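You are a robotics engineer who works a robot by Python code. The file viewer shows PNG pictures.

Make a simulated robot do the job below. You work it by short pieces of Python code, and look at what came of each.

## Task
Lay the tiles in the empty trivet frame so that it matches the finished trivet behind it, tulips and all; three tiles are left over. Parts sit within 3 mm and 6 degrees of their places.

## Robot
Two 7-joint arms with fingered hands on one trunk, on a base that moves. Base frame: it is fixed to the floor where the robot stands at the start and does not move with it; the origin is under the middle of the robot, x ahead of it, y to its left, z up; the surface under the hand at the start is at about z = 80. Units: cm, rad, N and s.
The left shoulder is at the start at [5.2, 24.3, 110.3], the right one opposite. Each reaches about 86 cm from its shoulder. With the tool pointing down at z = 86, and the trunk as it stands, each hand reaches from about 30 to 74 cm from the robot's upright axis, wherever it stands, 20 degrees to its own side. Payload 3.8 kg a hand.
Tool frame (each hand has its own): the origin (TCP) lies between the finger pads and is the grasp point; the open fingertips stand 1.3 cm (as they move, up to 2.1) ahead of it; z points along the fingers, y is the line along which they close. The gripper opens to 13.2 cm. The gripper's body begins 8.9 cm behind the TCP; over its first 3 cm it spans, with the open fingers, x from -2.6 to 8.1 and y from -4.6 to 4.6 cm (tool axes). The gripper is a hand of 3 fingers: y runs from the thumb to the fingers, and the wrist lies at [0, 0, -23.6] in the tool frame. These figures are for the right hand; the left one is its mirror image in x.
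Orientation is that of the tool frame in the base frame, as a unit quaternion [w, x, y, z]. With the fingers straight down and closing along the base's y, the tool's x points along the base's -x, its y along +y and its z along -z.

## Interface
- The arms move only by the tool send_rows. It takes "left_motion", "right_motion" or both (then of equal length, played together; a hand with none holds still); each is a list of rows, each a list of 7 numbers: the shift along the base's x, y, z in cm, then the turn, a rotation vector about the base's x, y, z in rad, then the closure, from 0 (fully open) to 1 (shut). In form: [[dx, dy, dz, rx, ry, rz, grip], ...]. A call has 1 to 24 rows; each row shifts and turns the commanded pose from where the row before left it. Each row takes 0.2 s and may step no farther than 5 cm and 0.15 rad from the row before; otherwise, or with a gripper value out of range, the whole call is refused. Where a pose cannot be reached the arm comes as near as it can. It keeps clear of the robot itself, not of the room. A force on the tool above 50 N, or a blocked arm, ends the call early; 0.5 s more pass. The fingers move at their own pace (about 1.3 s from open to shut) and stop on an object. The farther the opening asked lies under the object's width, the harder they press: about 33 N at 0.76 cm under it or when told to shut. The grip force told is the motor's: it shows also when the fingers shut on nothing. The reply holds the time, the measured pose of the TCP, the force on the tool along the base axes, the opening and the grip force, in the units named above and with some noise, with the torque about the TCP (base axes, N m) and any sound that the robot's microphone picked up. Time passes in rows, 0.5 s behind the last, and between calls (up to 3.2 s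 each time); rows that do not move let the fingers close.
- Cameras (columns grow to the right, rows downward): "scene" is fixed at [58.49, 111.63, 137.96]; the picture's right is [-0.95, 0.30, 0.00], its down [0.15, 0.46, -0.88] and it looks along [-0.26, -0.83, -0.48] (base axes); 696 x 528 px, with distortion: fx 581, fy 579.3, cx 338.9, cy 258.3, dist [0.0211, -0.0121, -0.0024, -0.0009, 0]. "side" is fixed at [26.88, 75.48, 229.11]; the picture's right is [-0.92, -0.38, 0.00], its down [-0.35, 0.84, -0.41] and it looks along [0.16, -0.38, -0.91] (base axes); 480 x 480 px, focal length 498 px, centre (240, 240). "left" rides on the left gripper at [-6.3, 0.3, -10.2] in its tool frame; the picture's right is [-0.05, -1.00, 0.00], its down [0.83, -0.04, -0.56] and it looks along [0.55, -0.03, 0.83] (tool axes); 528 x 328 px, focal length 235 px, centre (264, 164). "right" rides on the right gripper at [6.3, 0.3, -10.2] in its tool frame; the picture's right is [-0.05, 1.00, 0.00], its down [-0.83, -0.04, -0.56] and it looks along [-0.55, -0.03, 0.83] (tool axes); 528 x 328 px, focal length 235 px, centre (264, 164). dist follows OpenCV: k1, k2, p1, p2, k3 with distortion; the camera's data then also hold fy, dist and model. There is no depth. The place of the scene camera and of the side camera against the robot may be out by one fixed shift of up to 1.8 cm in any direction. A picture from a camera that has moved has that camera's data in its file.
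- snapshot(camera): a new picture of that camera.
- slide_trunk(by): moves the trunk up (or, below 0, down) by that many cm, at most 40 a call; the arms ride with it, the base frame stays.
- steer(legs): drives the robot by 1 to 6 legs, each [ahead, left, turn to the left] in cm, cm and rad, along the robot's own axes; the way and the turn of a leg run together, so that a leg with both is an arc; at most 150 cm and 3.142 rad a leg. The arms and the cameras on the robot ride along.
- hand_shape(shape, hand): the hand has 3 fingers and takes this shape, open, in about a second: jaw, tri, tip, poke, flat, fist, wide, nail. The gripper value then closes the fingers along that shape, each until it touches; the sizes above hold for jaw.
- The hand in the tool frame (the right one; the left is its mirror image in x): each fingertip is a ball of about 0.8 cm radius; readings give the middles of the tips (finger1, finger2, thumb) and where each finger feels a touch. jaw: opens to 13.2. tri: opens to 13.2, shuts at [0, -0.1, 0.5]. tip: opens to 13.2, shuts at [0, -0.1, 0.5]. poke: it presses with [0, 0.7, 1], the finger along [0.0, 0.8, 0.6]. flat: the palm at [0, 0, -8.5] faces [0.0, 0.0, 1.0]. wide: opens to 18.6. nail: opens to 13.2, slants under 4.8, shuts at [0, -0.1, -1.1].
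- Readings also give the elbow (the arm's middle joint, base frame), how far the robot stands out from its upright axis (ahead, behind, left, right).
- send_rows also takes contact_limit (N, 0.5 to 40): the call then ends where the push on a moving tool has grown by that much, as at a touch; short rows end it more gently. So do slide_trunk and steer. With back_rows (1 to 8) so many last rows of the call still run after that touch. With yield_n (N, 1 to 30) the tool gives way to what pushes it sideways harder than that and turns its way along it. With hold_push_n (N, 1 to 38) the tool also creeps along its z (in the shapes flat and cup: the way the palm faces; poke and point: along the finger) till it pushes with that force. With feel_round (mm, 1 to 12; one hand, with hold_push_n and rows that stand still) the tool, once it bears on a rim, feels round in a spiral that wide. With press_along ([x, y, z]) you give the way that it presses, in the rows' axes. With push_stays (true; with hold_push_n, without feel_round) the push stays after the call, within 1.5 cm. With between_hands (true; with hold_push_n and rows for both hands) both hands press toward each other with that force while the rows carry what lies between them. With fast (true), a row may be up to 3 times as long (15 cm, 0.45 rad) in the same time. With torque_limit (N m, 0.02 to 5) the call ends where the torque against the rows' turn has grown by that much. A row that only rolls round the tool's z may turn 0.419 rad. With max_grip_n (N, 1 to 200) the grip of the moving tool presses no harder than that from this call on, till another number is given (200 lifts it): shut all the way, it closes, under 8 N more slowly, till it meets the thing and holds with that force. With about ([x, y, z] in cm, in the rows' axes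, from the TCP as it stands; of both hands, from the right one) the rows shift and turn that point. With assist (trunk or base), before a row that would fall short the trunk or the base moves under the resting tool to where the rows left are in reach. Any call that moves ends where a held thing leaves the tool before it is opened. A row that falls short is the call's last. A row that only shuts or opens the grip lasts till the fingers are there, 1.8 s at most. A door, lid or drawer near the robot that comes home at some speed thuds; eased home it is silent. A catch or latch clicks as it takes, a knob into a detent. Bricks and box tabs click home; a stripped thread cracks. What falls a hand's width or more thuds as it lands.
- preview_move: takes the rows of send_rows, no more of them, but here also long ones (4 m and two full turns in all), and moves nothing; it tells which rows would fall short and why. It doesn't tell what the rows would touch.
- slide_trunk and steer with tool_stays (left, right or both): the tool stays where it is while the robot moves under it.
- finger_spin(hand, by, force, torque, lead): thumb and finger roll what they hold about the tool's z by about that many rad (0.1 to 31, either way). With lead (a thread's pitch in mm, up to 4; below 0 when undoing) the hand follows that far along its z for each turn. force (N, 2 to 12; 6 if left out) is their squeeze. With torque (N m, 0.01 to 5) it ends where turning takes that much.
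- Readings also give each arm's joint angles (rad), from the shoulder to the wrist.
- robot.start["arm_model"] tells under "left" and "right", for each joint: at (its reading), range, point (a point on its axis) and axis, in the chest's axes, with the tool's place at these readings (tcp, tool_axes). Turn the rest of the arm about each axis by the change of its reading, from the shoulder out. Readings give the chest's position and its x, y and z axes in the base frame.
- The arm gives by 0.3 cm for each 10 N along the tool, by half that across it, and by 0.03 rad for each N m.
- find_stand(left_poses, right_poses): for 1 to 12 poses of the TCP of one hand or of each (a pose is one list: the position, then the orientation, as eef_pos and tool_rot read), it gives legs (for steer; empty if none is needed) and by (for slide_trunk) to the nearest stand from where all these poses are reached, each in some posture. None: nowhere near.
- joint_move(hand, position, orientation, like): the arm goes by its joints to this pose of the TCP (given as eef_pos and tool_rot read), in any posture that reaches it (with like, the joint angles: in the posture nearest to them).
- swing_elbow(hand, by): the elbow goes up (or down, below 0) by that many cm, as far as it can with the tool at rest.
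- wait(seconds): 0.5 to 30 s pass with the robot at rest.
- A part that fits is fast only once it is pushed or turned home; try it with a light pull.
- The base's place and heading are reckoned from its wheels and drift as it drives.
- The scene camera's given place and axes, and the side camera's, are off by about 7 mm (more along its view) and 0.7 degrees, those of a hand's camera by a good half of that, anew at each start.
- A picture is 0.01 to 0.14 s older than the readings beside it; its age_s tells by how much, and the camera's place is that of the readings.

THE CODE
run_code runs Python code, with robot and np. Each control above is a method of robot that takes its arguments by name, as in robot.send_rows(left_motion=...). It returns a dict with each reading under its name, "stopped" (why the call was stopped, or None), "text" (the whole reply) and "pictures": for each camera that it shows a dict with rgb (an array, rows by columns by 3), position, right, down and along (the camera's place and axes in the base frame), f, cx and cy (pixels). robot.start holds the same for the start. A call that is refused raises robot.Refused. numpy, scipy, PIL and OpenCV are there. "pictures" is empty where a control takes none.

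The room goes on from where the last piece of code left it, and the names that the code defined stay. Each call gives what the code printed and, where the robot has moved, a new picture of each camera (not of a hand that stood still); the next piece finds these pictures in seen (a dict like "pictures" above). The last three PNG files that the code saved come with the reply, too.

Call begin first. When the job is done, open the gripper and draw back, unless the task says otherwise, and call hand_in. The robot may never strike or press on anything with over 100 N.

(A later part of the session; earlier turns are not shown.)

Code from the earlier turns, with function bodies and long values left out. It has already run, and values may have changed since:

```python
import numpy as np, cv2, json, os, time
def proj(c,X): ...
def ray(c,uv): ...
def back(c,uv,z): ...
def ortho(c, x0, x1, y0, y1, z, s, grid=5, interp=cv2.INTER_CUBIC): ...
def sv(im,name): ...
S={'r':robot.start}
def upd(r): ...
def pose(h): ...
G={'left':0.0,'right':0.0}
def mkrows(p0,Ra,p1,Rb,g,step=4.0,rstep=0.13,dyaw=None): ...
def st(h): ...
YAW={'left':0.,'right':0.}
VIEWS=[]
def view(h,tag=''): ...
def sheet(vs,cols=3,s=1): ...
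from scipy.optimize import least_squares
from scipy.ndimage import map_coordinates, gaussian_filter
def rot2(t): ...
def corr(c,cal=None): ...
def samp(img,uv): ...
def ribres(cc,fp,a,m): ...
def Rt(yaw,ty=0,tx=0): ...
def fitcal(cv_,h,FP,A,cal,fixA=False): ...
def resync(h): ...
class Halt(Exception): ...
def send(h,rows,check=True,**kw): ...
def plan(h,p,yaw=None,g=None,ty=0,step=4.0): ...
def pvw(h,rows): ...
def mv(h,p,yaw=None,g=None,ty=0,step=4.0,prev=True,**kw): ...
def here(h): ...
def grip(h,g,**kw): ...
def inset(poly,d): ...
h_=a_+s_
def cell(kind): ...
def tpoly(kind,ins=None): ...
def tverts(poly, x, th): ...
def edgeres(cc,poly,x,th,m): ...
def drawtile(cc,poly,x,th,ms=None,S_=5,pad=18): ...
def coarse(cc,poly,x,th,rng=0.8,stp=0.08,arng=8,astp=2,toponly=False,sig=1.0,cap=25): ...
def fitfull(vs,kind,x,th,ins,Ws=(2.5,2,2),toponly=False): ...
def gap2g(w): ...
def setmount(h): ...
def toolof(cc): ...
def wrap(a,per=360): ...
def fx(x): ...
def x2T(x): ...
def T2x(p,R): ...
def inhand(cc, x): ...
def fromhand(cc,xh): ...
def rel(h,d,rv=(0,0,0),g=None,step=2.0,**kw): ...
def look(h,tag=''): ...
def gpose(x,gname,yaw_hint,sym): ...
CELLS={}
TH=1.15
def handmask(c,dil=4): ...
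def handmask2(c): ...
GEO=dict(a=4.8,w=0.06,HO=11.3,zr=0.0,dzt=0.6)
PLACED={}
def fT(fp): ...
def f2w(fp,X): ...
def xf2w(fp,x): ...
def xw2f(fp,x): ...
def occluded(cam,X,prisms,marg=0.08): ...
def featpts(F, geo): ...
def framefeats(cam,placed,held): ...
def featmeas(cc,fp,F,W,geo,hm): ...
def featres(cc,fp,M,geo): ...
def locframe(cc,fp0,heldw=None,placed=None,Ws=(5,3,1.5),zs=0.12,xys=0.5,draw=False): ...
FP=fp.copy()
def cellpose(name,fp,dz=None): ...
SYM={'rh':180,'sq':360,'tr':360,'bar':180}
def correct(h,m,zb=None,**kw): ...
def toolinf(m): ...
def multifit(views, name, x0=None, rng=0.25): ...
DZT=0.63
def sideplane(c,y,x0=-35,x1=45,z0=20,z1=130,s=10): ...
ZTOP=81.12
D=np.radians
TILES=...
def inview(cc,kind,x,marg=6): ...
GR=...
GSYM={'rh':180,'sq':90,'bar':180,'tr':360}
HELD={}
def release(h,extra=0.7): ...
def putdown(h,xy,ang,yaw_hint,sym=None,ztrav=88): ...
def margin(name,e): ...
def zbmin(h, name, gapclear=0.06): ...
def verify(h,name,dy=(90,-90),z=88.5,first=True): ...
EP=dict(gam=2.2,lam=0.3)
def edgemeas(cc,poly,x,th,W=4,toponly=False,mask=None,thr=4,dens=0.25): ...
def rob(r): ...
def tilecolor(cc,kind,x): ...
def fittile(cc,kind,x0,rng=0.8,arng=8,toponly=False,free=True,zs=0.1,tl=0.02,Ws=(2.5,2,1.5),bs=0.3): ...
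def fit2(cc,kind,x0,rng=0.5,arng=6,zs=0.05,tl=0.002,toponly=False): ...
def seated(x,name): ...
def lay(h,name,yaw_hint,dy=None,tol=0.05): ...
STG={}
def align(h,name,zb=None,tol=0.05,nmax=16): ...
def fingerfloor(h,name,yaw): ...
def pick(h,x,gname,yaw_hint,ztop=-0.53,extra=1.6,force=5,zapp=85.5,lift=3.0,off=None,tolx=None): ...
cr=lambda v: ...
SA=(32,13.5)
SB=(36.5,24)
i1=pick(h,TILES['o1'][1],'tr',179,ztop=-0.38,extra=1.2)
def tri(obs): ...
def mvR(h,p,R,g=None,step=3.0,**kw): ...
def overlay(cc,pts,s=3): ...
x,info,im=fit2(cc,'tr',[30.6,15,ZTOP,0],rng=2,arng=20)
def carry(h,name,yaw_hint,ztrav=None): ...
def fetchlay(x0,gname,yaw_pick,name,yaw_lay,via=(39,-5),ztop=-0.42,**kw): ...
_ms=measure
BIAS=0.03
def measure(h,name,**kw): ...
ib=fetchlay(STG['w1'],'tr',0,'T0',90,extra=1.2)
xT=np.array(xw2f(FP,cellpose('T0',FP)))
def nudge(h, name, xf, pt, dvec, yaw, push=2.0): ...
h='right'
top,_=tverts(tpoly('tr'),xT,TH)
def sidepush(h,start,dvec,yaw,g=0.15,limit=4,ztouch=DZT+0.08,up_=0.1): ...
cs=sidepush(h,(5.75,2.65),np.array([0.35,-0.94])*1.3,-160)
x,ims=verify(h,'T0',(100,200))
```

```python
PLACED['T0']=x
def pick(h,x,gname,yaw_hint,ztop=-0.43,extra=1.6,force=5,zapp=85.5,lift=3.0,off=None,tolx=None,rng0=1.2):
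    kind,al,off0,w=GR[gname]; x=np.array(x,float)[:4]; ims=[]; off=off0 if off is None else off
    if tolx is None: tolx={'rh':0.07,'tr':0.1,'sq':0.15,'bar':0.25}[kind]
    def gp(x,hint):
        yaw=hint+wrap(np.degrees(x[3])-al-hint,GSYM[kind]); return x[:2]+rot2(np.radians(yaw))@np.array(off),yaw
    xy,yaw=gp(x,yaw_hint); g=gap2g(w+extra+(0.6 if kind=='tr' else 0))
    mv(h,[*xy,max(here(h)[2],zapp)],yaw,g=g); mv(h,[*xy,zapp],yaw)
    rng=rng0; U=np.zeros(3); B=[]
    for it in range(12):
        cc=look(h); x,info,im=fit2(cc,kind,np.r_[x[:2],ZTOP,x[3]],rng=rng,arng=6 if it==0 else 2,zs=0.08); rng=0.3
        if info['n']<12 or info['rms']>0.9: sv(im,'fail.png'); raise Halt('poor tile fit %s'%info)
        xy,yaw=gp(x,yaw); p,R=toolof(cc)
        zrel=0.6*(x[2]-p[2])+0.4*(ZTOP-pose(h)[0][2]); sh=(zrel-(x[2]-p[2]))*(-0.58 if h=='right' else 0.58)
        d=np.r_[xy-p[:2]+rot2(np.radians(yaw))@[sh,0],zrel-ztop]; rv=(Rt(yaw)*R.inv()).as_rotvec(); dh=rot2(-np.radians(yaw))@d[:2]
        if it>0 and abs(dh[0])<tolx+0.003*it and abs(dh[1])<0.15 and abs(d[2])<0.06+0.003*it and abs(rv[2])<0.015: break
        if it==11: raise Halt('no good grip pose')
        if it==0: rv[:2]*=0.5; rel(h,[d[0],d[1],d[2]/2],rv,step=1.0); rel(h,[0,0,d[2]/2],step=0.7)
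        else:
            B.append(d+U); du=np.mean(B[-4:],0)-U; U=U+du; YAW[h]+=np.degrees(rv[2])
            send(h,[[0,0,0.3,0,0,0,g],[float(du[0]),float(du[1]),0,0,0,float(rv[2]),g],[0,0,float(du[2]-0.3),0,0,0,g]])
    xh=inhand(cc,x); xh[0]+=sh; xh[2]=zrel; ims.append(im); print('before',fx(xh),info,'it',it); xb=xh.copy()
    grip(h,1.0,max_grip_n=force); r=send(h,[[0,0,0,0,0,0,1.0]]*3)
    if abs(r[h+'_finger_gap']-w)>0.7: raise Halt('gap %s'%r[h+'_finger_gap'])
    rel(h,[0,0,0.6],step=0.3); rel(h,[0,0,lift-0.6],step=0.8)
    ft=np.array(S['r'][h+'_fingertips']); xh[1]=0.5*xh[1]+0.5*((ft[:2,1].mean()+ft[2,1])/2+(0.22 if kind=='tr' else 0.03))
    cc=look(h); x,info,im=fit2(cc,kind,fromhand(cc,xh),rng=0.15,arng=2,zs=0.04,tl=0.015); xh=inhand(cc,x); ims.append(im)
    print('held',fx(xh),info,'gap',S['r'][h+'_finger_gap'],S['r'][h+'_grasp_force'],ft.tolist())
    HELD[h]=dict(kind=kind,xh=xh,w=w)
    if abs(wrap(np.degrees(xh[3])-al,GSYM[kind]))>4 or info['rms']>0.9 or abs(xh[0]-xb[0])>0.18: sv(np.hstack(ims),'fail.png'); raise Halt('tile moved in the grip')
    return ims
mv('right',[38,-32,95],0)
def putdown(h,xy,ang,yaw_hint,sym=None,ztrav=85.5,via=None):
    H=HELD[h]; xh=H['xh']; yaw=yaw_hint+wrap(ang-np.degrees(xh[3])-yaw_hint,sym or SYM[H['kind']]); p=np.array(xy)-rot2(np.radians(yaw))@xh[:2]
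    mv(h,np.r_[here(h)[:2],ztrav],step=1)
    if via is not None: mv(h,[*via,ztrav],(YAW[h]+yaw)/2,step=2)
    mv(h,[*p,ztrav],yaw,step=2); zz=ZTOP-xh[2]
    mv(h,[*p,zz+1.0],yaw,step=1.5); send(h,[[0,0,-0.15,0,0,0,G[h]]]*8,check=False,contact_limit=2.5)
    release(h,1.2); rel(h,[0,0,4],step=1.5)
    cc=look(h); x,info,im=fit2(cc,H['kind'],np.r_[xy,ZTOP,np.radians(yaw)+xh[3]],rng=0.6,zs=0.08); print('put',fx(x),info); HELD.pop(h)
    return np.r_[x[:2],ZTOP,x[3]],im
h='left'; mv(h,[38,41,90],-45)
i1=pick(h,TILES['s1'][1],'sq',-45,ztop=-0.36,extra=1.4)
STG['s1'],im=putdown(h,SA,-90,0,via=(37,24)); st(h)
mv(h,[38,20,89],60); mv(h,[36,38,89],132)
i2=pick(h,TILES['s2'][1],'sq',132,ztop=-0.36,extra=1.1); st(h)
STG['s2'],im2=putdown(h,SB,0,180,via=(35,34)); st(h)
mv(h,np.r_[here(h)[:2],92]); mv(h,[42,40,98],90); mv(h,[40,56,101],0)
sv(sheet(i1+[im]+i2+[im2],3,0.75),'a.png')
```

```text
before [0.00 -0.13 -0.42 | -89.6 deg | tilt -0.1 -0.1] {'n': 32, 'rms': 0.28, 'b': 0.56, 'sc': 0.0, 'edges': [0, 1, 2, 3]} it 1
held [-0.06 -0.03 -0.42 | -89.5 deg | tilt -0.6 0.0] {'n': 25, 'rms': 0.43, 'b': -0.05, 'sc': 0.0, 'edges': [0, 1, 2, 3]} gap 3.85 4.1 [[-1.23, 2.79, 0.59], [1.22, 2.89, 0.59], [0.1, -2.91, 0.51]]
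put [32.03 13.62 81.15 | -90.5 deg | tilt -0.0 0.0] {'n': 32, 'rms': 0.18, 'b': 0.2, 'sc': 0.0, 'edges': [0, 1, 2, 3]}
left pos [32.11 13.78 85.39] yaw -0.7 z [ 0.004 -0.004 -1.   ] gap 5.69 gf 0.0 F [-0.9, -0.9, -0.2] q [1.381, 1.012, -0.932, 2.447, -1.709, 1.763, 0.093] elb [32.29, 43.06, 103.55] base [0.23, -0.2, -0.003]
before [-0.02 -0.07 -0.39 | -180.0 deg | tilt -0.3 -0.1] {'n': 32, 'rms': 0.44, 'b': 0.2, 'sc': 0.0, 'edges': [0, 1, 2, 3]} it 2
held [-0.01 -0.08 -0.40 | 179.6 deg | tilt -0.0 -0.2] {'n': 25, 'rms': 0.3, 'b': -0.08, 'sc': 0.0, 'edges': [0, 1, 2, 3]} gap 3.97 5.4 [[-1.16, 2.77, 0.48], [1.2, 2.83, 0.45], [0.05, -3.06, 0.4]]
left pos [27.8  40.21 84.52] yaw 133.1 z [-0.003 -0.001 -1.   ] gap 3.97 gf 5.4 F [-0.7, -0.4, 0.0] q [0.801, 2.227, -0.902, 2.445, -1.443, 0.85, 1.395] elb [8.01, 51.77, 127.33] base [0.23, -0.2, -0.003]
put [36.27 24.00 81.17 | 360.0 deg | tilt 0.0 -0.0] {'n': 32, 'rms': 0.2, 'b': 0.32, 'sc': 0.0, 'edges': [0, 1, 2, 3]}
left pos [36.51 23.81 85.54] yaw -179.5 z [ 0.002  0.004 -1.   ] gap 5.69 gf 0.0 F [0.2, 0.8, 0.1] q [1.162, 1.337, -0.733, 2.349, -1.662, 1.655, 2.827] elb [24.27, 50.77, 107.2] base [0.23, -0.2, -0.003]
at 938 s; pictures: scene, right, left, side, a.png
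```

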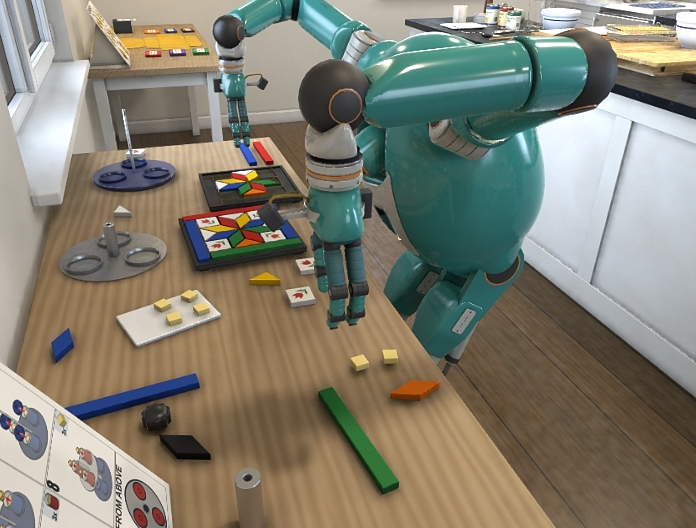

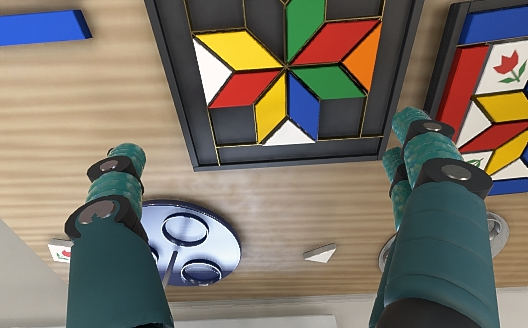

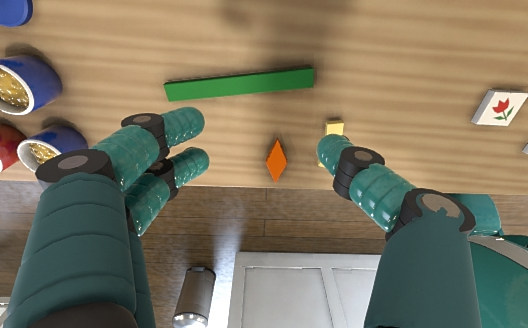

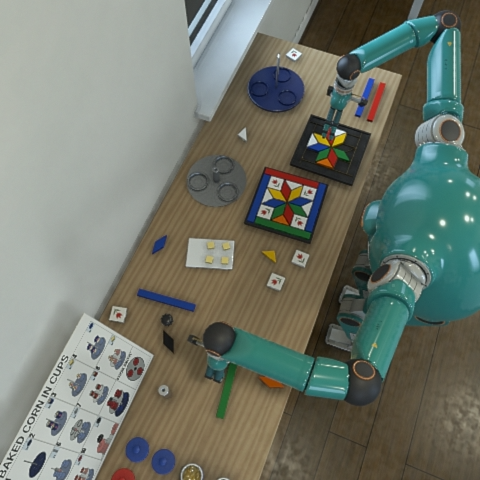

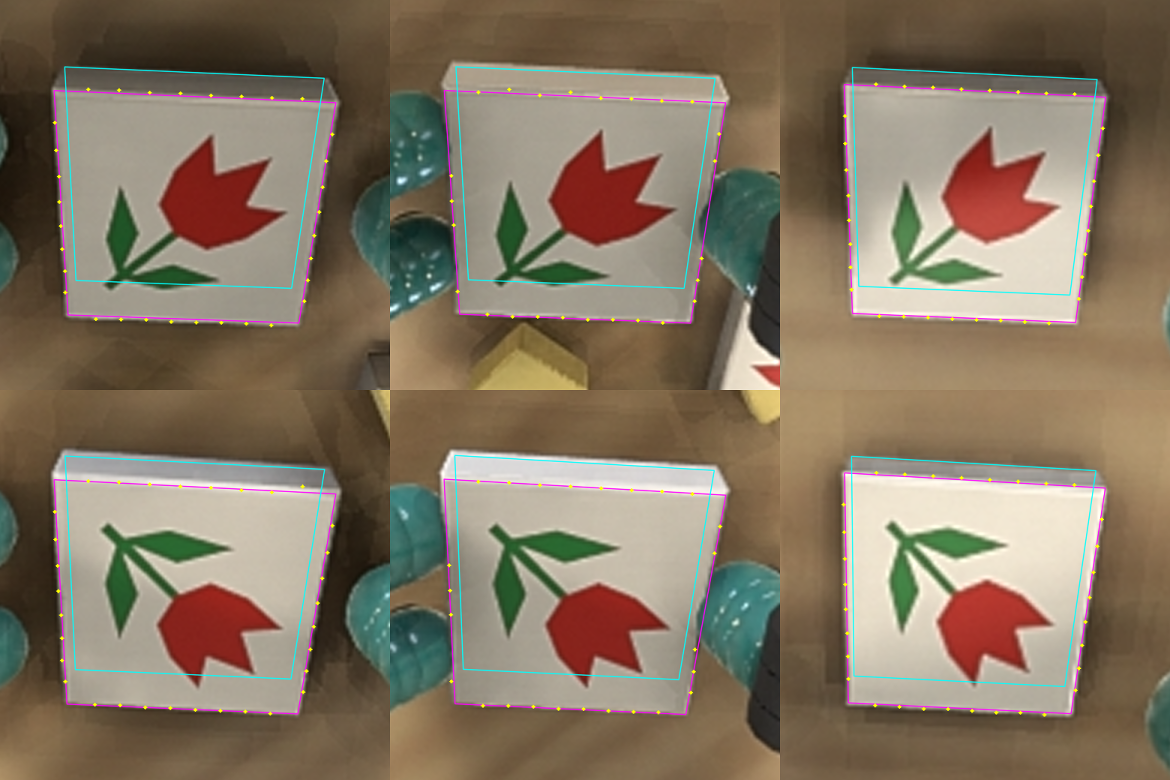

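```python
h='right'; GR['sq']=('sq',0,(0,0.03),4.3)
ia=fetchlay(STG['s1'],'sq',0,'S3',0,extra=1.5,ztop=-0.44); sv(sheet(ia,3),'a.png')
```

```text
before [-0.12 -0.09 -0.47 | -89.5 deg | tilt 0.0 0.1] {'n': 32, 'rms': 0.3, 'b': 0.25, 'sc': 0.0, 'edges': [0, 1, 2, 3]} it 2
held [-0.14 -0.03 -0.47 | -89.8 deg | tilt -0.0 -1.2] {'n': 23, 'rms': 0.42, 'b': 0.11, 'sc': 0.0, 'edges': [0, 1, 2, 3]} gap 3.99 5.5 [[1.15, 2.78, 0.53], [-1.24, 2.8, 0.57], [0.0, -2.87, 0.44]]
release height 0.65
S3 err 0.266 0.019 zb 1.52 ang 0.27 mg 0.277 | [-0.11 -0.04 -0.47 | -89.6 deg | tilt 0.0 -1.3] 22 0.36 | [ 36.44 -29.66  81.99] [15, 20, 38] 0.25 0.013
S3 err -0.207 0.069 zb 0.67 ang -0.36 mg 0.221 | [-0.12 -0.03 -0.47 | -89.7 deg | tilt 0.0 -1.3] 22 0.24 | [ 36.52 -29.67  82.04] [16, 22, 37] 0.2 0.013
S3 err -0.216 0.003 zb 0.66 ang 0.23 mg 0.225 | [-0.11 -0.01 -0.47 | -89.1 deg | tilt -0.0 -1.2] 22 0.17 | [ 36.54 -29.77  81.94] [15, 22, 38] 0.24 0.013
S3 err -0.054 -0.002 zb 0.65 ang 0.25 mg 0.063 | [-0.11 -0.01 -0.47 | -89.1 deg | tilt -0.0 -1.1] 22 0.17 | [ 36.53 -29.72  82.  ] [15, 22, 39] 0.28 0.012
S3 off -0.02 -0.03 z 0.62 ang -0.0 tilt -0.3 -0.9 corners z [0.67 0.64 0.57 0.6 ] ins 0.18 mad 0.19 n [32, 32, 32]
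SEATED
at 977 s; pictures: scene, right, side, a.png
```

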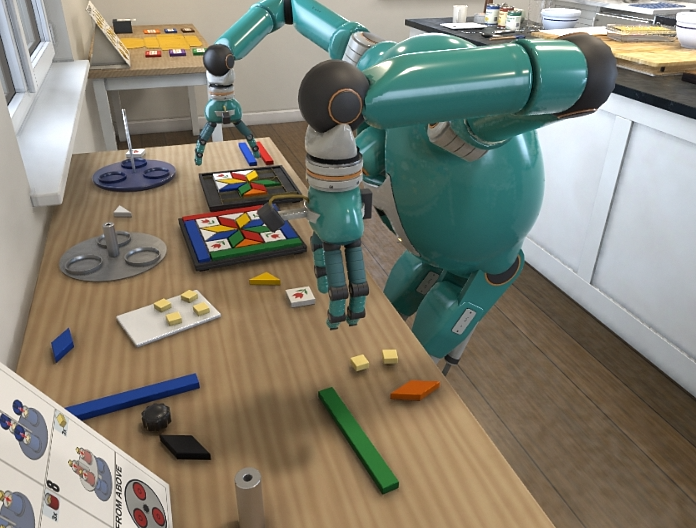

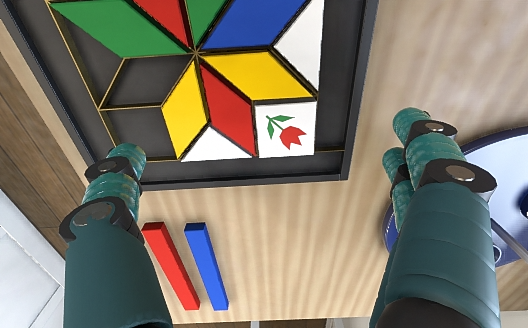

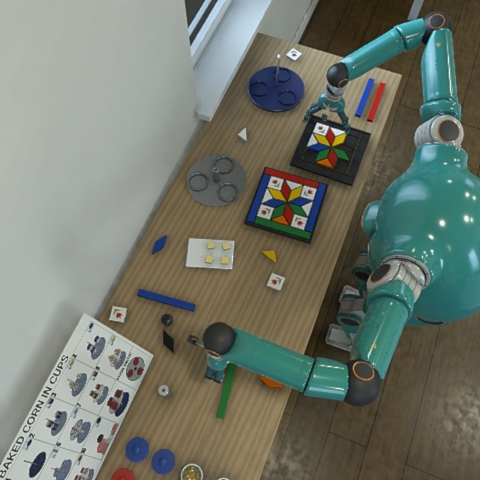

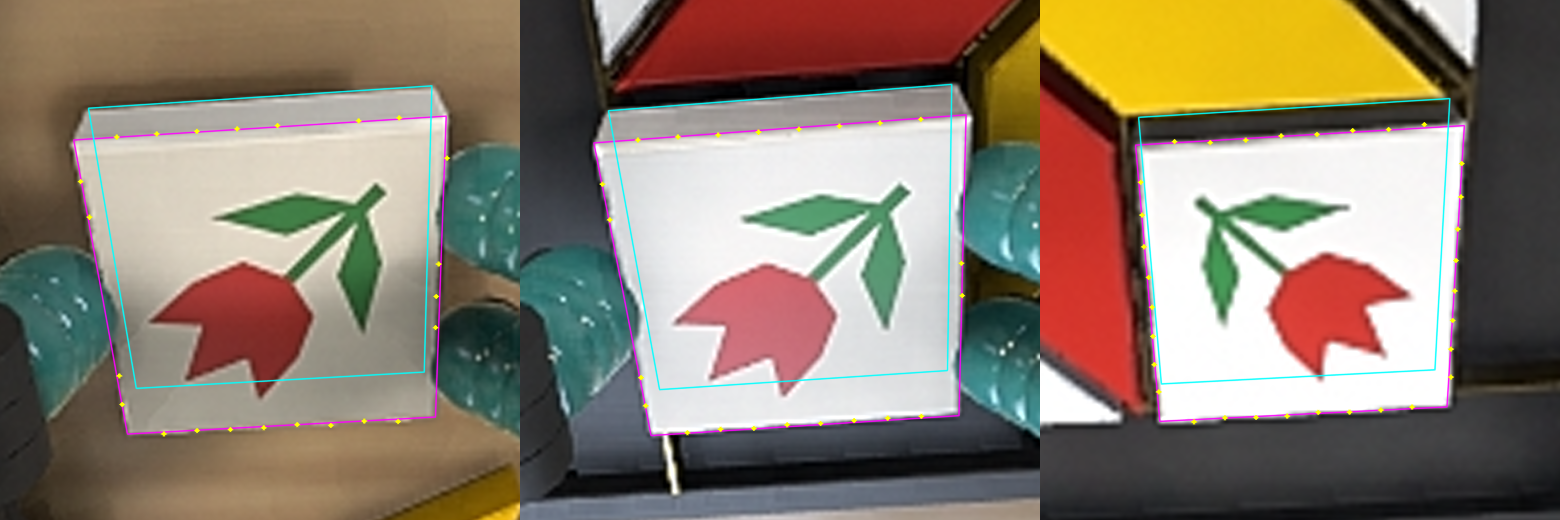

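```python
ia=fetchlay(STG['s2'],'sq',0,'S0',0,extra=1.5,ztop=-0.44); sv(sheet(ia,3),'a.png')
n0=len(VIEWS)
for p,yaw in [([36,-45,94],-90),([32,-57,96],0),([34,-57,92],-90),([36,-60,93],90)]:
    try: mv(h,p,yaw); view(h,'bars'); st(h)
    except Halt as e: print(e)
sv(np.hstack([ortho(corr(v),20,40,-72,-44,81.1,14,5) for v in VIEWS[n0:]]),'b.png')
```

```text
before [-0.06 0.08 -0.47 | 0.1 deg | tilt 0.0 -0.2] {'n': 32, 'rms': 0.35, 'b': 0.17, 'sc': 0.0, 'edges': [0, 1, 2, 3]} it 1
held [-0.07 -0.01 -0.49 | 0.0 deg | tilt -0.1 -1.3] {'n': 23, 'rms': 0.33, 'b': -0.18, 'sc': 0.0, 'edges': [0, 1, 2, 3]} gap 3.99 5.1 [[1.23, 2.86, 0.47], [-1.24, 2.85, 0.56], [0.0, -2.94, 0.39]]
release height 0.51
S0 err -0.091 0.109 zb 1.53 ang -0.04 mg 0.111 | [-0.04 -0.01 -0.49 | 0.1 deg | tilt -0.1 -1.3] 21 0.17 | [ 36.47 -29.75  82.04] [23, 22, 57] 0.19 0.015
S0 err 0.221 -0.077 zb 0.52 ang -0.03 mg 0.223 | [-0.04 -0.01 -0.49 | 0.1 deg | tilt -0.1 -1.3] 21 0.17 | [ 36.49 -29.62  81.91] [23, 20, 55] 0.24 0.014
S0 err 0.067 0.053 zb 0.53 ang -0.16 mg 0.074 | [-0.04 -0.02 -0.49 | -0.0 deg | tilt -0.1 -1.3] 21 0.39 | [ 36.53 -29.64  81.91] [23, 20, 55] 0.23 0.014
S0 err 0.002 -0.048 zb 0.53 ang -0.11 mg 0.052 | [-0.04 -0.01 -0.49 | 0.1 deg | tilt -0.1 -1.3] 21 0.17 | [ 36.38 -29.79  82.07] [23, 19, 56] 0.21 0.014
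S0 off 0.01 0.02 z 0.60 ang 1.4 tilt 0.0 -0.6 corners z [0.62 0.58 0.58 0.62] ins 0.18 mad 0.15 n [32, 32, 32]
SEATED
right pos [ 36.06 -44.99  93.9 ] yaw -89.8 z [-0.001  0.001 -1.   ] gap 13.18 gf 0.1 F [-0.5, -0.2, 0.5] q [2.402, 2.08, -2.009, 2.091, 1.749, -1.503, 0.438] elb [7.77, -55.47, 118.99] base [0.23, -0.2, -0.003]
right pos [ 32.23 -56.88  96.04] yaw -0.0 z [ 0.     0.002 -1.   ] gap 13.18 gf 0.1 F [-0.2, 0.2, 0.6] q [2.44, 2.272, -1.962, 1.838, 1.689, -1.679, -1.532] elb [2.84, -54.79, 116.12] base [0.23, -0.2, -0.003]
right pos [ 34.01 -56.92  92.14] yaw -90.0 z [-0.003  0.    -1.   ] gap 13.18 gf 0.1 F [-0.4, -0.6, 0.5] q [2.417, 2.21, -2.091, 1.808, 1.686, -1.524, 0.042] elb [4.32, -55.32, 116.81] base [0.23, -0.2, -0.003]
preview: right hand would fall short: row 23, 24 (row 23: joint 7 at its end (1 is at the shoulder); short by 0.1 cm and 0.052 rad; another posture of the arm reaches the last pose; with assist the robot looks for a place from which the rows are in reach)
right fingertips at the last pose, as now bent (base frame): [[28.5, -61.3, 92.6], [28.5, -58.9, 92.6], [43.4, -60.1, 92.7]]
at 1025 s; pictures: scene, right, side, a.png, b.png
```

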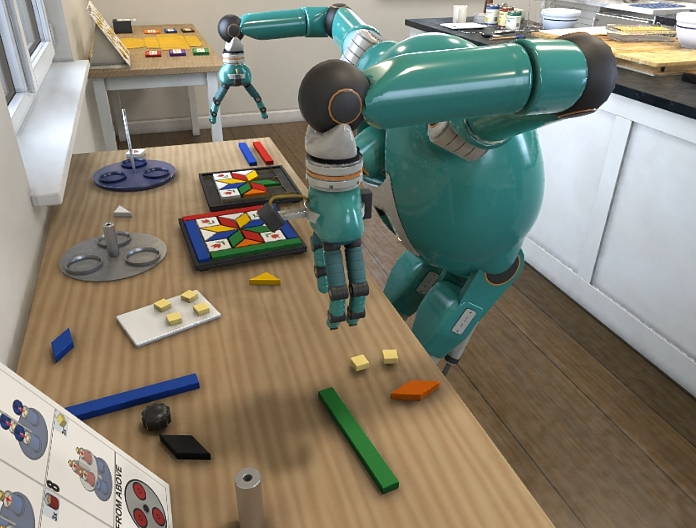

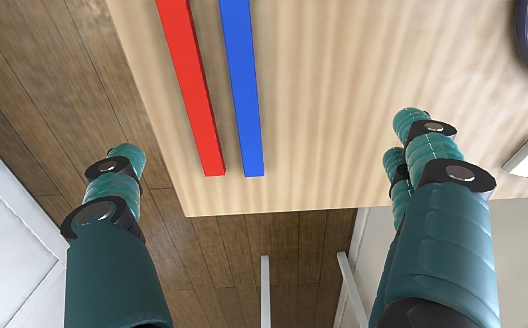

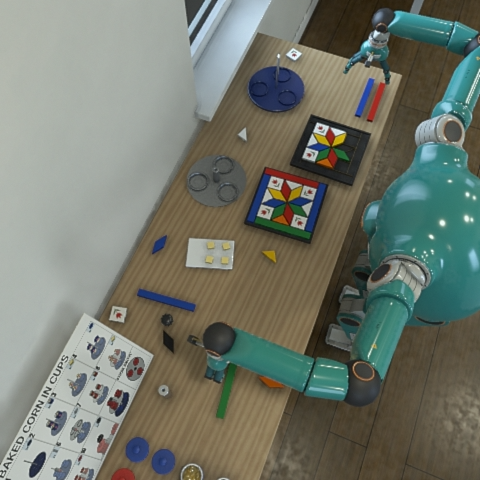

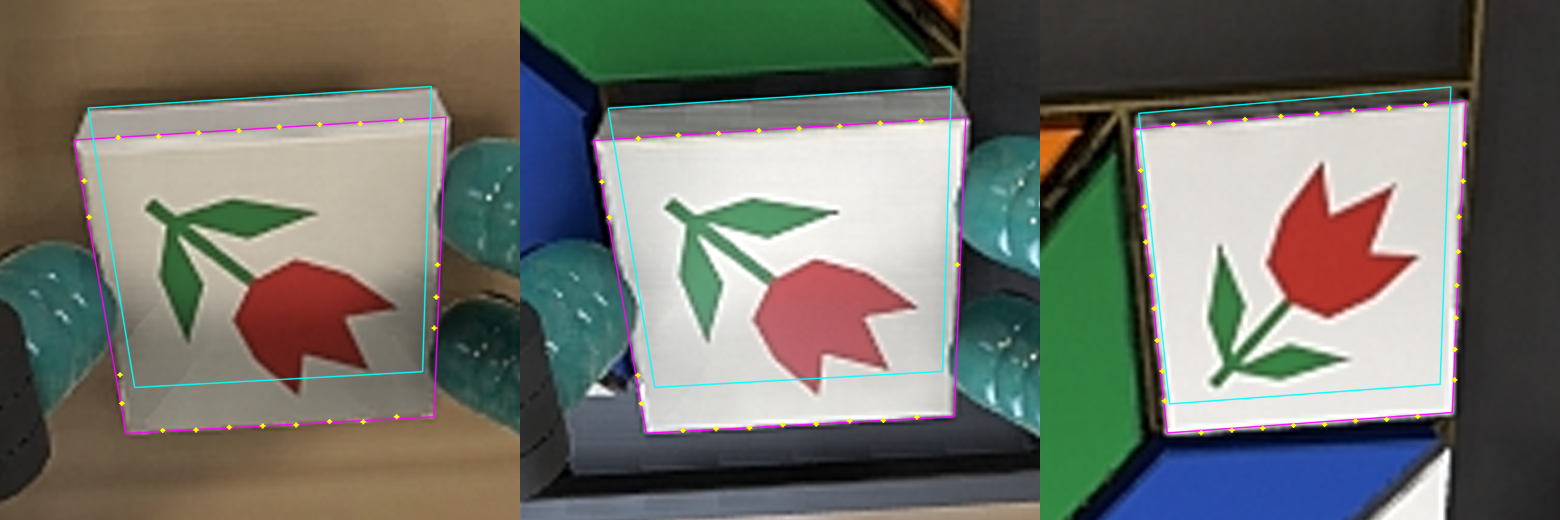

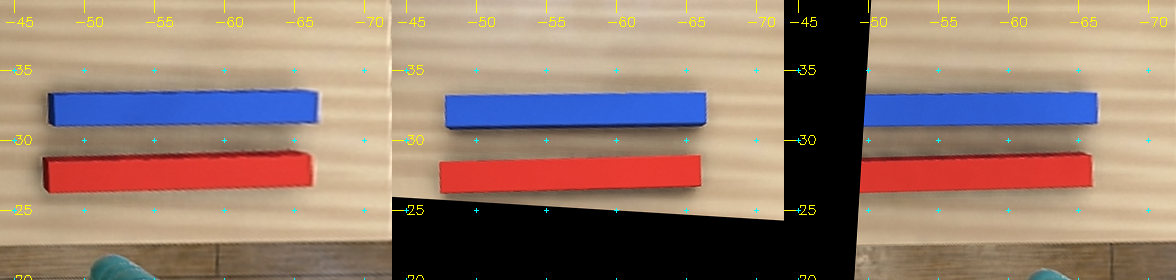

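```python
def fitbar(vs,x,L=18.6,Wd=2.2,toponly=False,zs=0.03):
    ccs=[corr(c) for c in vs]; n=len(vs); P=lambda L,W:np.array([[1,1],[-1,1],[-1,-1],[1,-1]])*[L/2,W/2]; z0=x[2]
    xs=np.array([coarse(cc,P(L,Wd),x,TH,rng=0.6,stp=0.06,arng=2,astp=0.5,toponly=toponly)[0] for cc in ccs]); x=xs.mean(0); d=(xs-x)[:,:3]
    for W in (3,2,2):
        ms=[edgemeas(cc,P(L,Wd),x+np.r_[d[i],0],TH,W,toponly) for i,cc in enumerate(ccs)]
        def f(p):
            dd=p[6:].reshape(n,3)
            return np.concatenate([rob(edgeres(cc,P(p[4],p[5]),p[:4]+np.r_[dd[i],0],TH,m)/0.3) for i,(cc,m) in enumerate(zip(ccs,ms))]+[dd.ravel()/0.07,[(p[2]-z0)/zs]])
        s=least_squares(f,np.r_[x,L,Wd,d.ravel()]); x=s.x[:4]; L,Wd=s.x[4:6]; d=s.x[6:].reshape(n,3)
    print(fx(x),'L %.3f W %.3f'%(L,Wd),round(np.median(abs(s.fun))*0.3,2),np.round(d,2).tolist()); return x
EP.update(gam=2.2,lam=0.3)
bv=VIEWS[n0:]+[VIEWS[0],VIEWS[6]]
TILES['bb']=['bar',fitbar(bv,np.array([32.25,-57.1,ZTOP,D(-89.7)]))]; TILES['rb']=['bar',fitbar(bv,np.array([27.6,-56.7,ZTOP,D(-88.7)]))]
TILES['gb']=['bar',fitbar([v for v in VIEWS if v['hand']=='left' and inview(corr(v),'bar',np.array([38,58.4,ZTOP,D(97)]))][:6],np.array([38,58.4,ZTOP,D(97)]))]
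EP.update(gam=1.5,lam=1.0)
def orthoF(cc,fp,u0,u1,v0,v1,z,s):
    us=u1-(np.arange(int((u1-u0)*s))+.5)/s; vs_=v1-(np.arange(int((v1-v0)*s))+.5)/s; U,V=np.meshgrid(us,vs_,indexing='ij')
    uv=proj(cc,f2w(fp,np.stack([U,V,np.full_like(U,z)],-1).reshape(-1,3))).reshape(*U.shape,2).astype(np.float32)-.5
    return cv2.remap(cc['rgb'],uv[...,0],uv[...,1],cv2.INTER_CUBIC)
for i in (1,3,6,8,11):
    cc=corr(VIEWS[i]); fp,info=locframe(cc,FP,placed={}); out=[]
    for k in range(4):
        R=rot2(k*np.pi/2); us=np.arange(10,12,0.02); P=np.array([[[*(R@[u,v]),GEO['zr']] for v in np.linspace(-2,2,9)] for u in us])
        uv=proj(cc,f2w(fp,P.reshape(-1,3))).reshape(len(us),9,2)
        if uv.min()<2 or uv[...,0].max()>526 or uv[...,1].max()>326: continue
        pr=samp(cc['rgb'].astype(float).mean(2),uv).mean(1); g=np.gradient(gaussian_filter(pr,2)); sel=(us>10.45)&(us<11.1); out.append((k,round(us[sel][g[sel].argmax()],2),round(us[g.argmax()],2)))
    print(out)
```

```text
[32.23 -57.16 81.14 | -89.3 deg | tilt 0.0 0.0] L 18.665 W 2.242 0.07 [[0.01, -0.0, 0.13], [-0.05, 0.03, -0.03], [-0.06, 0.06, -0.05], [0.11, -0.08, 0.05], [0.0, -0.02, -0.02]]
[27.61 -56.76 81.14 | -88.5 deg | tilt 0.0 0.0] L 18.668 W 2.224 0.07 [[-0.0, -0.0, 0.13], [-0.03, 0.02, -0.04], [-0.08, 0.1, 0.01], [0.11, -0.09, 0.05], [0.0, -0.03, -0.02]]
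[37.71 58.86 81.12 | 98.5 deg | tilt 0.0 0.0] L 18.788 W 2.272 0.07 [[0.01, -0.03, 0.05], [0.02, 0.07, 0.02], [-0.08, 0.07, -0.02], [0.05, -0.11, -0.01]]
[(0, np.float64(10.8), np.float64(10.8)), (1, np.float64(10.78), np.float64(11.52)), (3, np.float64(10.74), np.float64(11.5))]
[(0, np.float64(10.76), np.float64(11.5)), (1, np.float64(10.78), np.float64(11.5)), (2, np.float64(10.74), np.float64(11.5))]
[(0, np.float64(10.78), np.float64(11.52)), (2, np.float64(10.72), np.float64(11.52)), (3, np.float64(10.76), np.float64(11.5))]
[(1, np.float64(10.78), np.float64(11.5)), (2, np.float64(10.72), np.float64(11.5)), (3, np.float64(10.74), np.float64(11.5))]
[(0, np.float64(10.82), np.float64(10.82)), (1, np.float64(10.82), np.float64(11.54)), (3, np.float64(10.74), np.float64(11.52))]
at 1025 s; pictures: none, as the robot has not moved
```

```python
BW=2.6
_cell=cell
def cell(kind):
    if kind=='bar': return np.array([[1,1],[-1,1],[-1,-1],[1,-1]])*[(18.67+0.36)/2,BW/2]
    return _cell(kind)
for k,col in enumerate(['blue','green','blue','red']):
    t=k*np.pi/2; CELLS['B%d'%k]=('bar',col,rot2(t)@[h_+BW/2,BW/2],t+np.pi/2)
mv('right',[40,-40,96],0); mv('right',[52,-24,98],0); ra=look('right','far'); mv('right',[54,-14,106],0); rb=look('right','far'); mv('right',[40,-32,98],0)
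h='left'; mv(h,[48,45,100],180); mv(h,[56,46,98],180); la=look(h,'far'); st(h); mv(h,[60,34,97],180); lb=look(h,'far'); st(h)
sv(sheet([la,lb,ra,rb],2,1.5),'a.png')
sv(np.hstack([ortho(la,52,86,18,64,81.1,17,5),ortho(lb,52,86,18,64,81.1,17,5)]),'b.png')
```

```text
left pos [56.02 46.1  97.95] yaw -180.0 z [-0.002 -0.    -1.   ] gap 5.68 gf 0.2 F [-0.5, -0.3, -0.4] q [1.527, 1.349, -0.749, 1.201, -1.653, 1.862, 1.777] elb [27.34, 49.08, 113.25] base [0.23, -0.2, -0.003]
left pos [60.12 33.72 97.  ] yaw -180.0 z [-0.002 -0.    -1.   ] gap 5.68 gf 0.0 F [0.7, 0.4, -0.1] q [1.693, 1.138, -0.904, 1.215, -1.646, 1.834, 2.023] elb [32.92, 43.77, 113.35] base [0.23, -0.2, -0.003]
at 1043 s; pictures: scene, right, left, side, a.png, b.png
```

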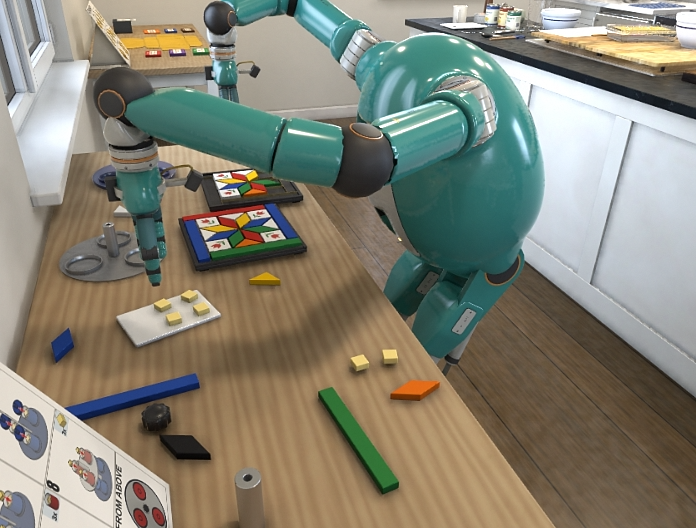

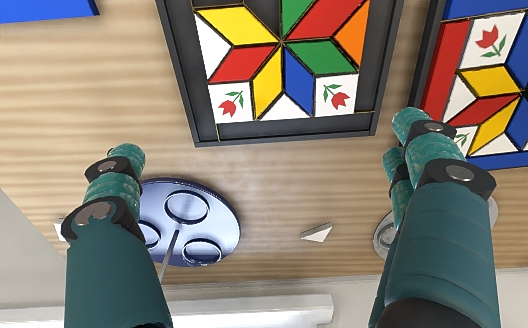

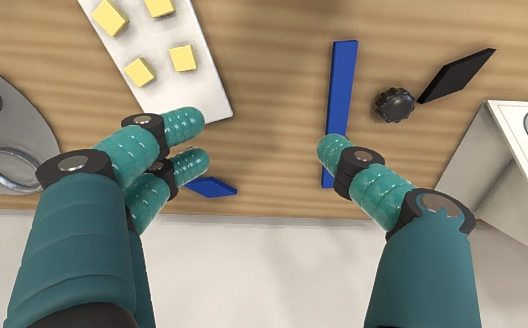

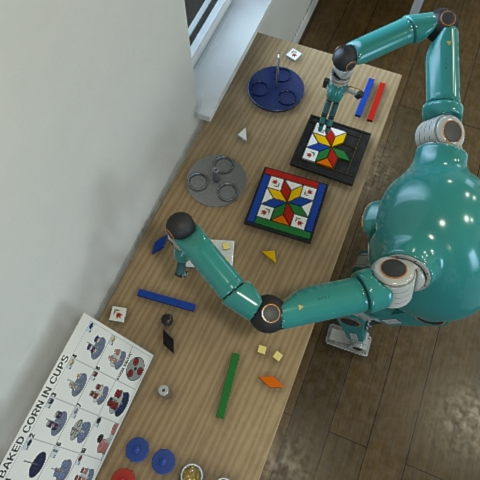

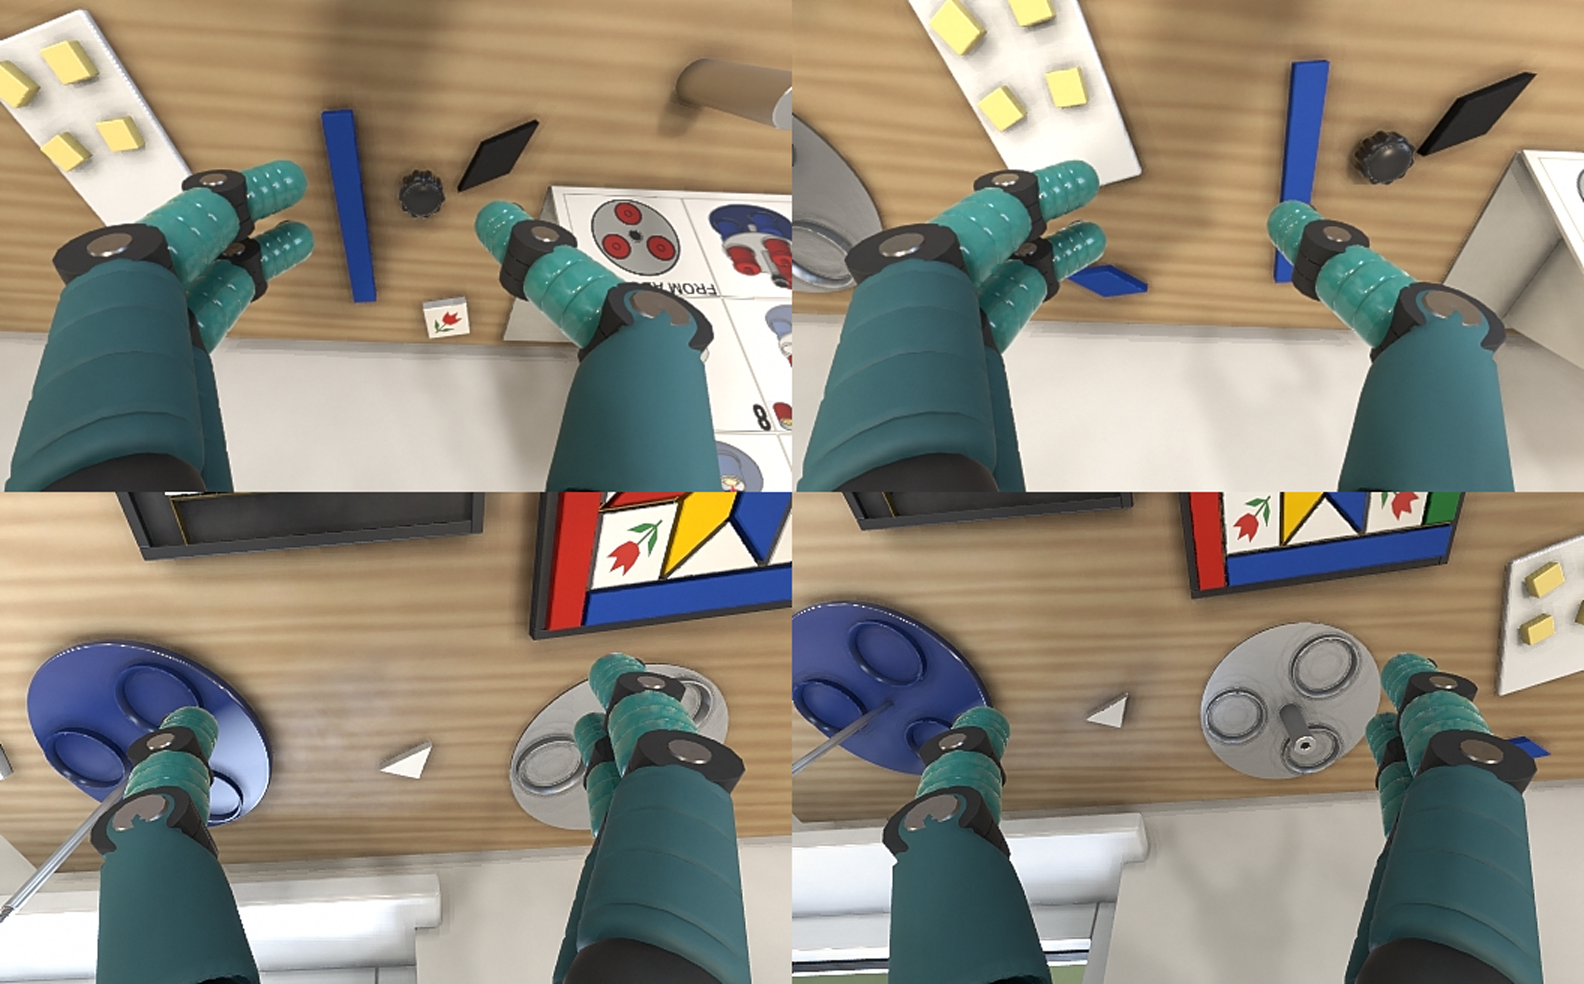

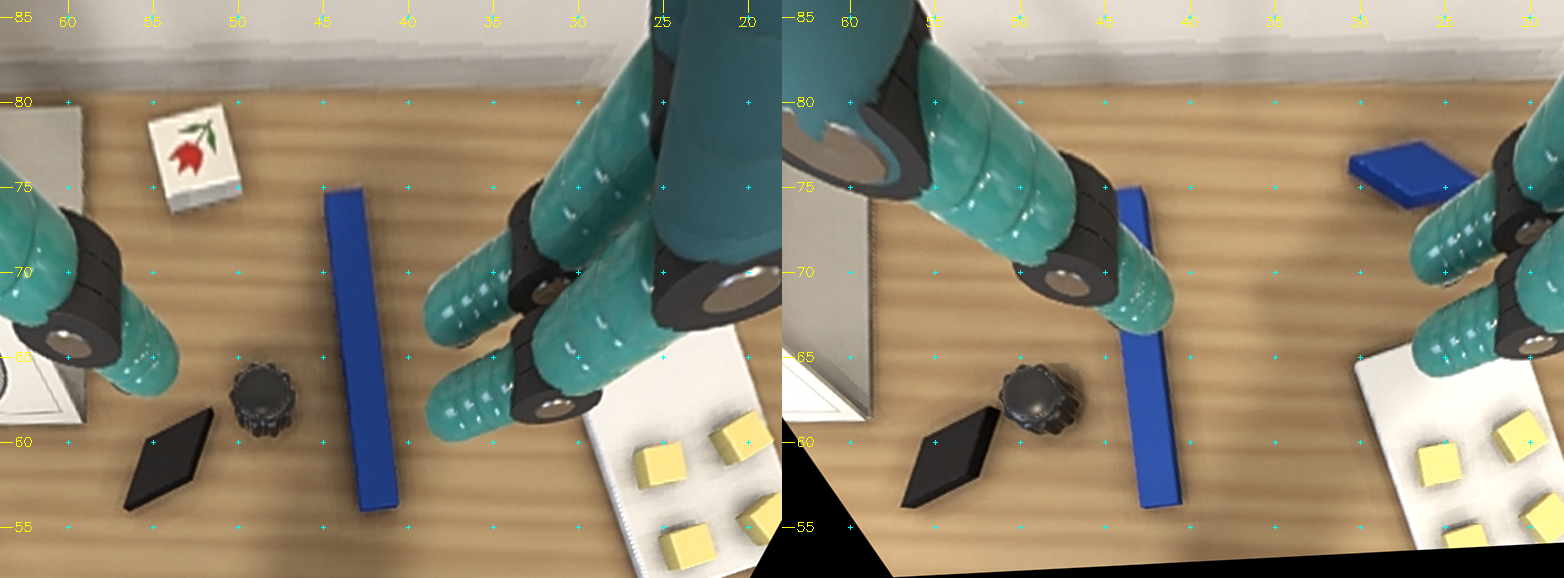

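```python
def triang(obs):
    A_=np.zeros((3,3)); b=np.zeros(3); L=[]
    for c,uv in obs:
        d=ray(c,np.array(uv,float)); d/=np.linalg.norm(d); M=np.eye(3)-np.outer(d,d); A_+=M; b+=M@c['position']; L.append((M,c['position']))
    X=np.linalg.solve(A_,b); return np.round(X,1),round(max(np.linalg.norm(M@(X-p)) for M,p in L),2)
sc=P['scene'] if isinstance(P,dict) else robot.start['pictures']['scene']; sd_=robot.start['pictures']['side']; P0=robot.start['pictures']
print('sill front lower corner',triang([(sc,(135/2.2,447/2.2)),(ra,(438/1.5,(897-492)/1.5)),(rb,((1143-792)/1.5,(836-492)/1.5))]))
print('sill top corner',triang([(sc,(138/2.2,425/2.2)),(sd_,(631/3,352/3))]))
print('sill wall end',triang([(sc,(66/2.2,430/2.2)),(sd_,(586/3,338/3))]))
print('rod top',triang([(sc,(272/2.2,240/2.2)),(sd_,(836/3,165/3)),(ra,(4/1.5,(917-492)/1.5))]))
print('post top',triang([(sc,(238/2.2,494/2.2)),(sd_,(649/3,511/3)),(rb,((1304-792)/1.5,(745-492)/1.5))]))
print('table back edge',back(la,np.array([300/1.5,340/1.5]),80),back(ra,np.array([400/1.5,(858-492)/1.5]),80))
x,info,im=fit2(la,'sq',[77.2,52.7,ZTOP,D(103)],rng=0.8); print(fx(x),info); TILES['s3']=['sq',x[:4]]
x,info,im=fit2(lb,'rh',[75.8,26.6,ZTOP,D(85)],rng=0.8); print(fx(x),info); TILES['b2']=['rh',x[:4]]
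x,info,im=fit2(la,'bar',[65.5,42.8,ZTOP,D(6)],rng=0.8,arng=2); print(fx(x),info); TILES['bb2']=['bar',x[:4]]
sv(sheet([ra,rb],2,1.5),'a.png')
h='right'; print(pvw(h,plan(h,[60,-24,88],-63)[0]+mkrows(np.array([60,-24,88.]),Rt(-63),[68,-23.5,81.5],Rt(-63),0)))
```

```text
sill front lower corner (array([ 81.7, -21.1,  86.5]), np.float64(0.86))
sill top corner (array([ 79.7, -23. ,  87. ]), np.float64(1.05))
sill wall end (array([ 85.8, -22.7,  87.2]), np.float64(1.49))
rod top (array([ 64.8, -48.6,  97.9]), np.float64(1.46))
post top (array([69.3, -3.2, 87.1]), np.float64(1.44))
table back edge [82.1170293  36.15605733 80.        ] [ 83.66885452 -25.3535015   80.        ]
[77.09 52.58 81.12 | 103.9 deg | tilt 0.0 -0.0] {'n': 29, 'rms': 0.13, 'b': 0.06, 'sc': 0.0, 'edges': [0, 1, 2, 3]}
[76.10 26.70 81.12 | 80.1 deg | tilt 0.0 0.0] {'n': 26, 'rms': 0.07, 'b': 0.02, 'sc': 0.0, 'edges': [0, 1, 2, 3]}
[65.53 42.72 81.12 | 6.7 deg | tilt 0.0 -0.0] {'n': 52, 'rms': 0.18, 'b': 0.11, 'sc': 0.0, 'edges': [0, 1, 2, 3]}
every row is in reach
right fingertips at the last pose, as now bent (base frame): [[74.1, -19.0, 81.0], [75.2, -21.1, 81.0], [61.4, -26.9, 81.1]]
at 1043 s; pictures: scene, side, a.png
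```

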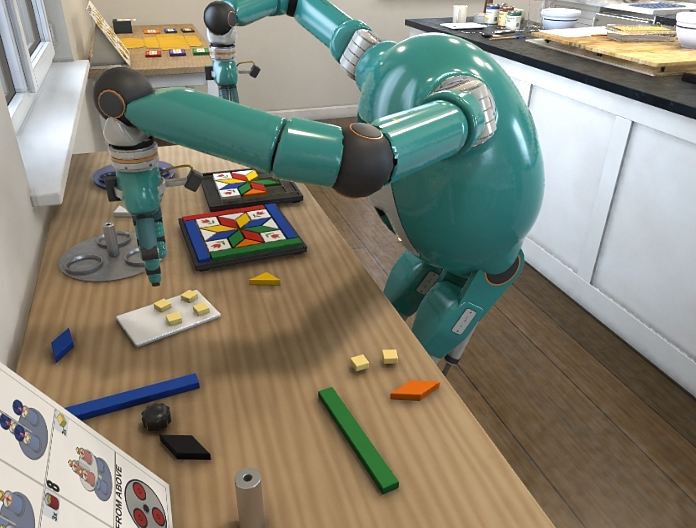

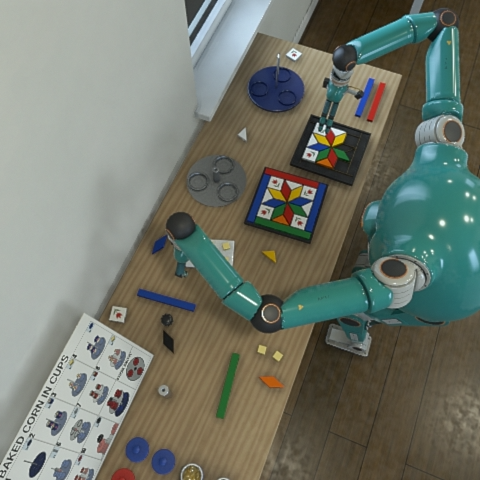

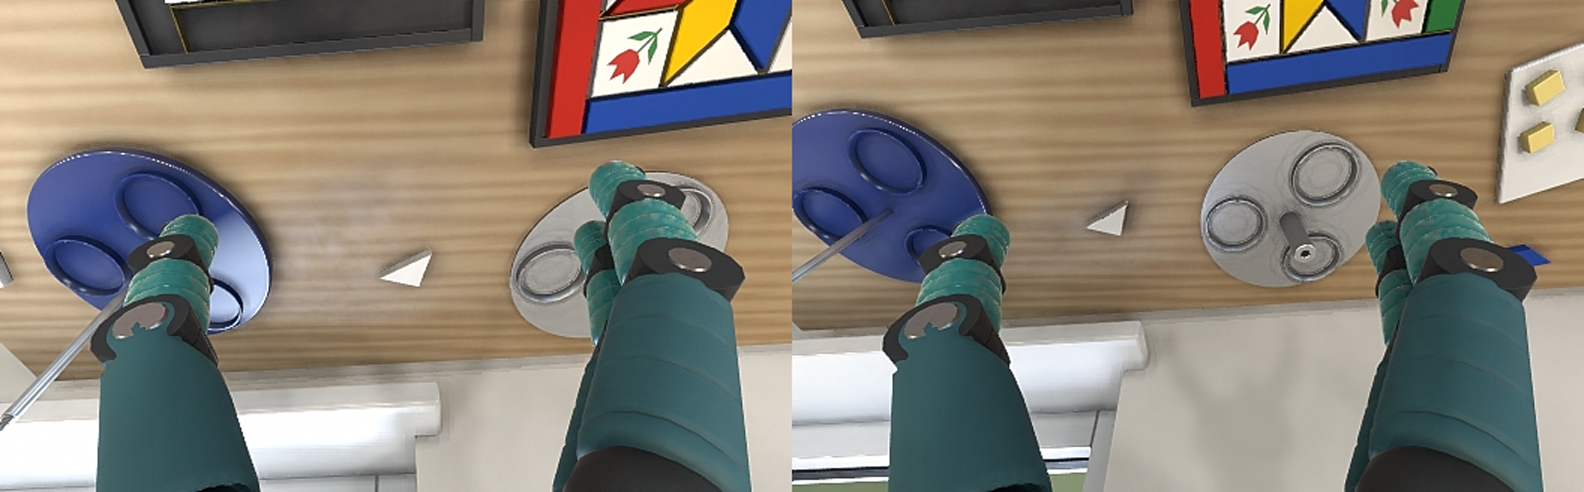

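```python
mv('left',[42,42,101],90); mv('left',[40,50,101],0)
h='right'; GR['bar']=('bar',0,(0,0.03),2.15)
mv(h,[33,-57,89],-89); st(h)
i1=pick(h,TILES['bb'][1],'bar',-89,ztop=-0.40,extra=0.85,force=7,off=(0,0.12),rng0=0.5,lift=2.0); st(h)
r=upd(robot.wait(seconds=2)); print(r['right_mean force'] if 'right_mean force' in r else r['right_ft_force'],r['right_ft_torque'])
cc=look(h); x,info,im=fit2(cc,'bar',fromhand(cc,HELD[h]['xh']),rng=0,zs=0.04,tl=0.015); print(fx(inhand(cc,x)),info)
sv(np.hstack(i1+[im]),'a.png')
```

```text
right pos [ 33.23 -57.2   88.8 ] yaw -89.0 z [ 0.001 -0.001 -1.   ] gap 13.18 gf 0.1 F [0.3, -0.7, 0.2] q [2.253, 2.206, -2.072, 1.84, 1.698, -1.377, 0.016] elb [3.78, -55.15, 117.87] base [0.23, -0.2, -0.003]
before [-0.02 -0.22 -0.36 | 0.1 deg | tilt -0.2 0.2] {'n': 43, 'rms': 0.16, 'b': 0.07, 'sc': 0.0, 'edges': [0, 2, 3]} it 2
held [-0.02 -0.22 -0.35 | 0.2 deg | tilt -0.4 0.4] {'n': 37, 'rms': 0.1, 'b': 0.07, 'sc': 0.0, 'edges': [0, 2, 3]} gap 1.89 7.0 [[1.17, 1.57, 0.55], [-1.29, 1.42, 0.46], [0.03, -1.99, 0.41]]
right pos [ 32.5  -57.21  83.57] yaw -89.5 z [ 0.004 -0.001 -1.   ] gap 1.89 gf 7.0 F [0.0, 0.7, -1.2] q [2.093, 2.152, -2.131, 1.843, 1.709, -1.152, 0.019] elb [4.84, -54.78, 118.69] base [0.23, -0.2, -0.003]
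[-0.29, -0.14, -1.19] [0.03, 0.01, -0.01]
[-0.01 -0.22 -0.35 | 0.2 deg | tilt -0.5 0.5] {'n': 36, 'rms': 0.1, 'b': 0.06, 'sc': 0.0, 'edges': [0, 2, 3]}
at 1064 s; pictures: scene, right, left, side, a.png
```

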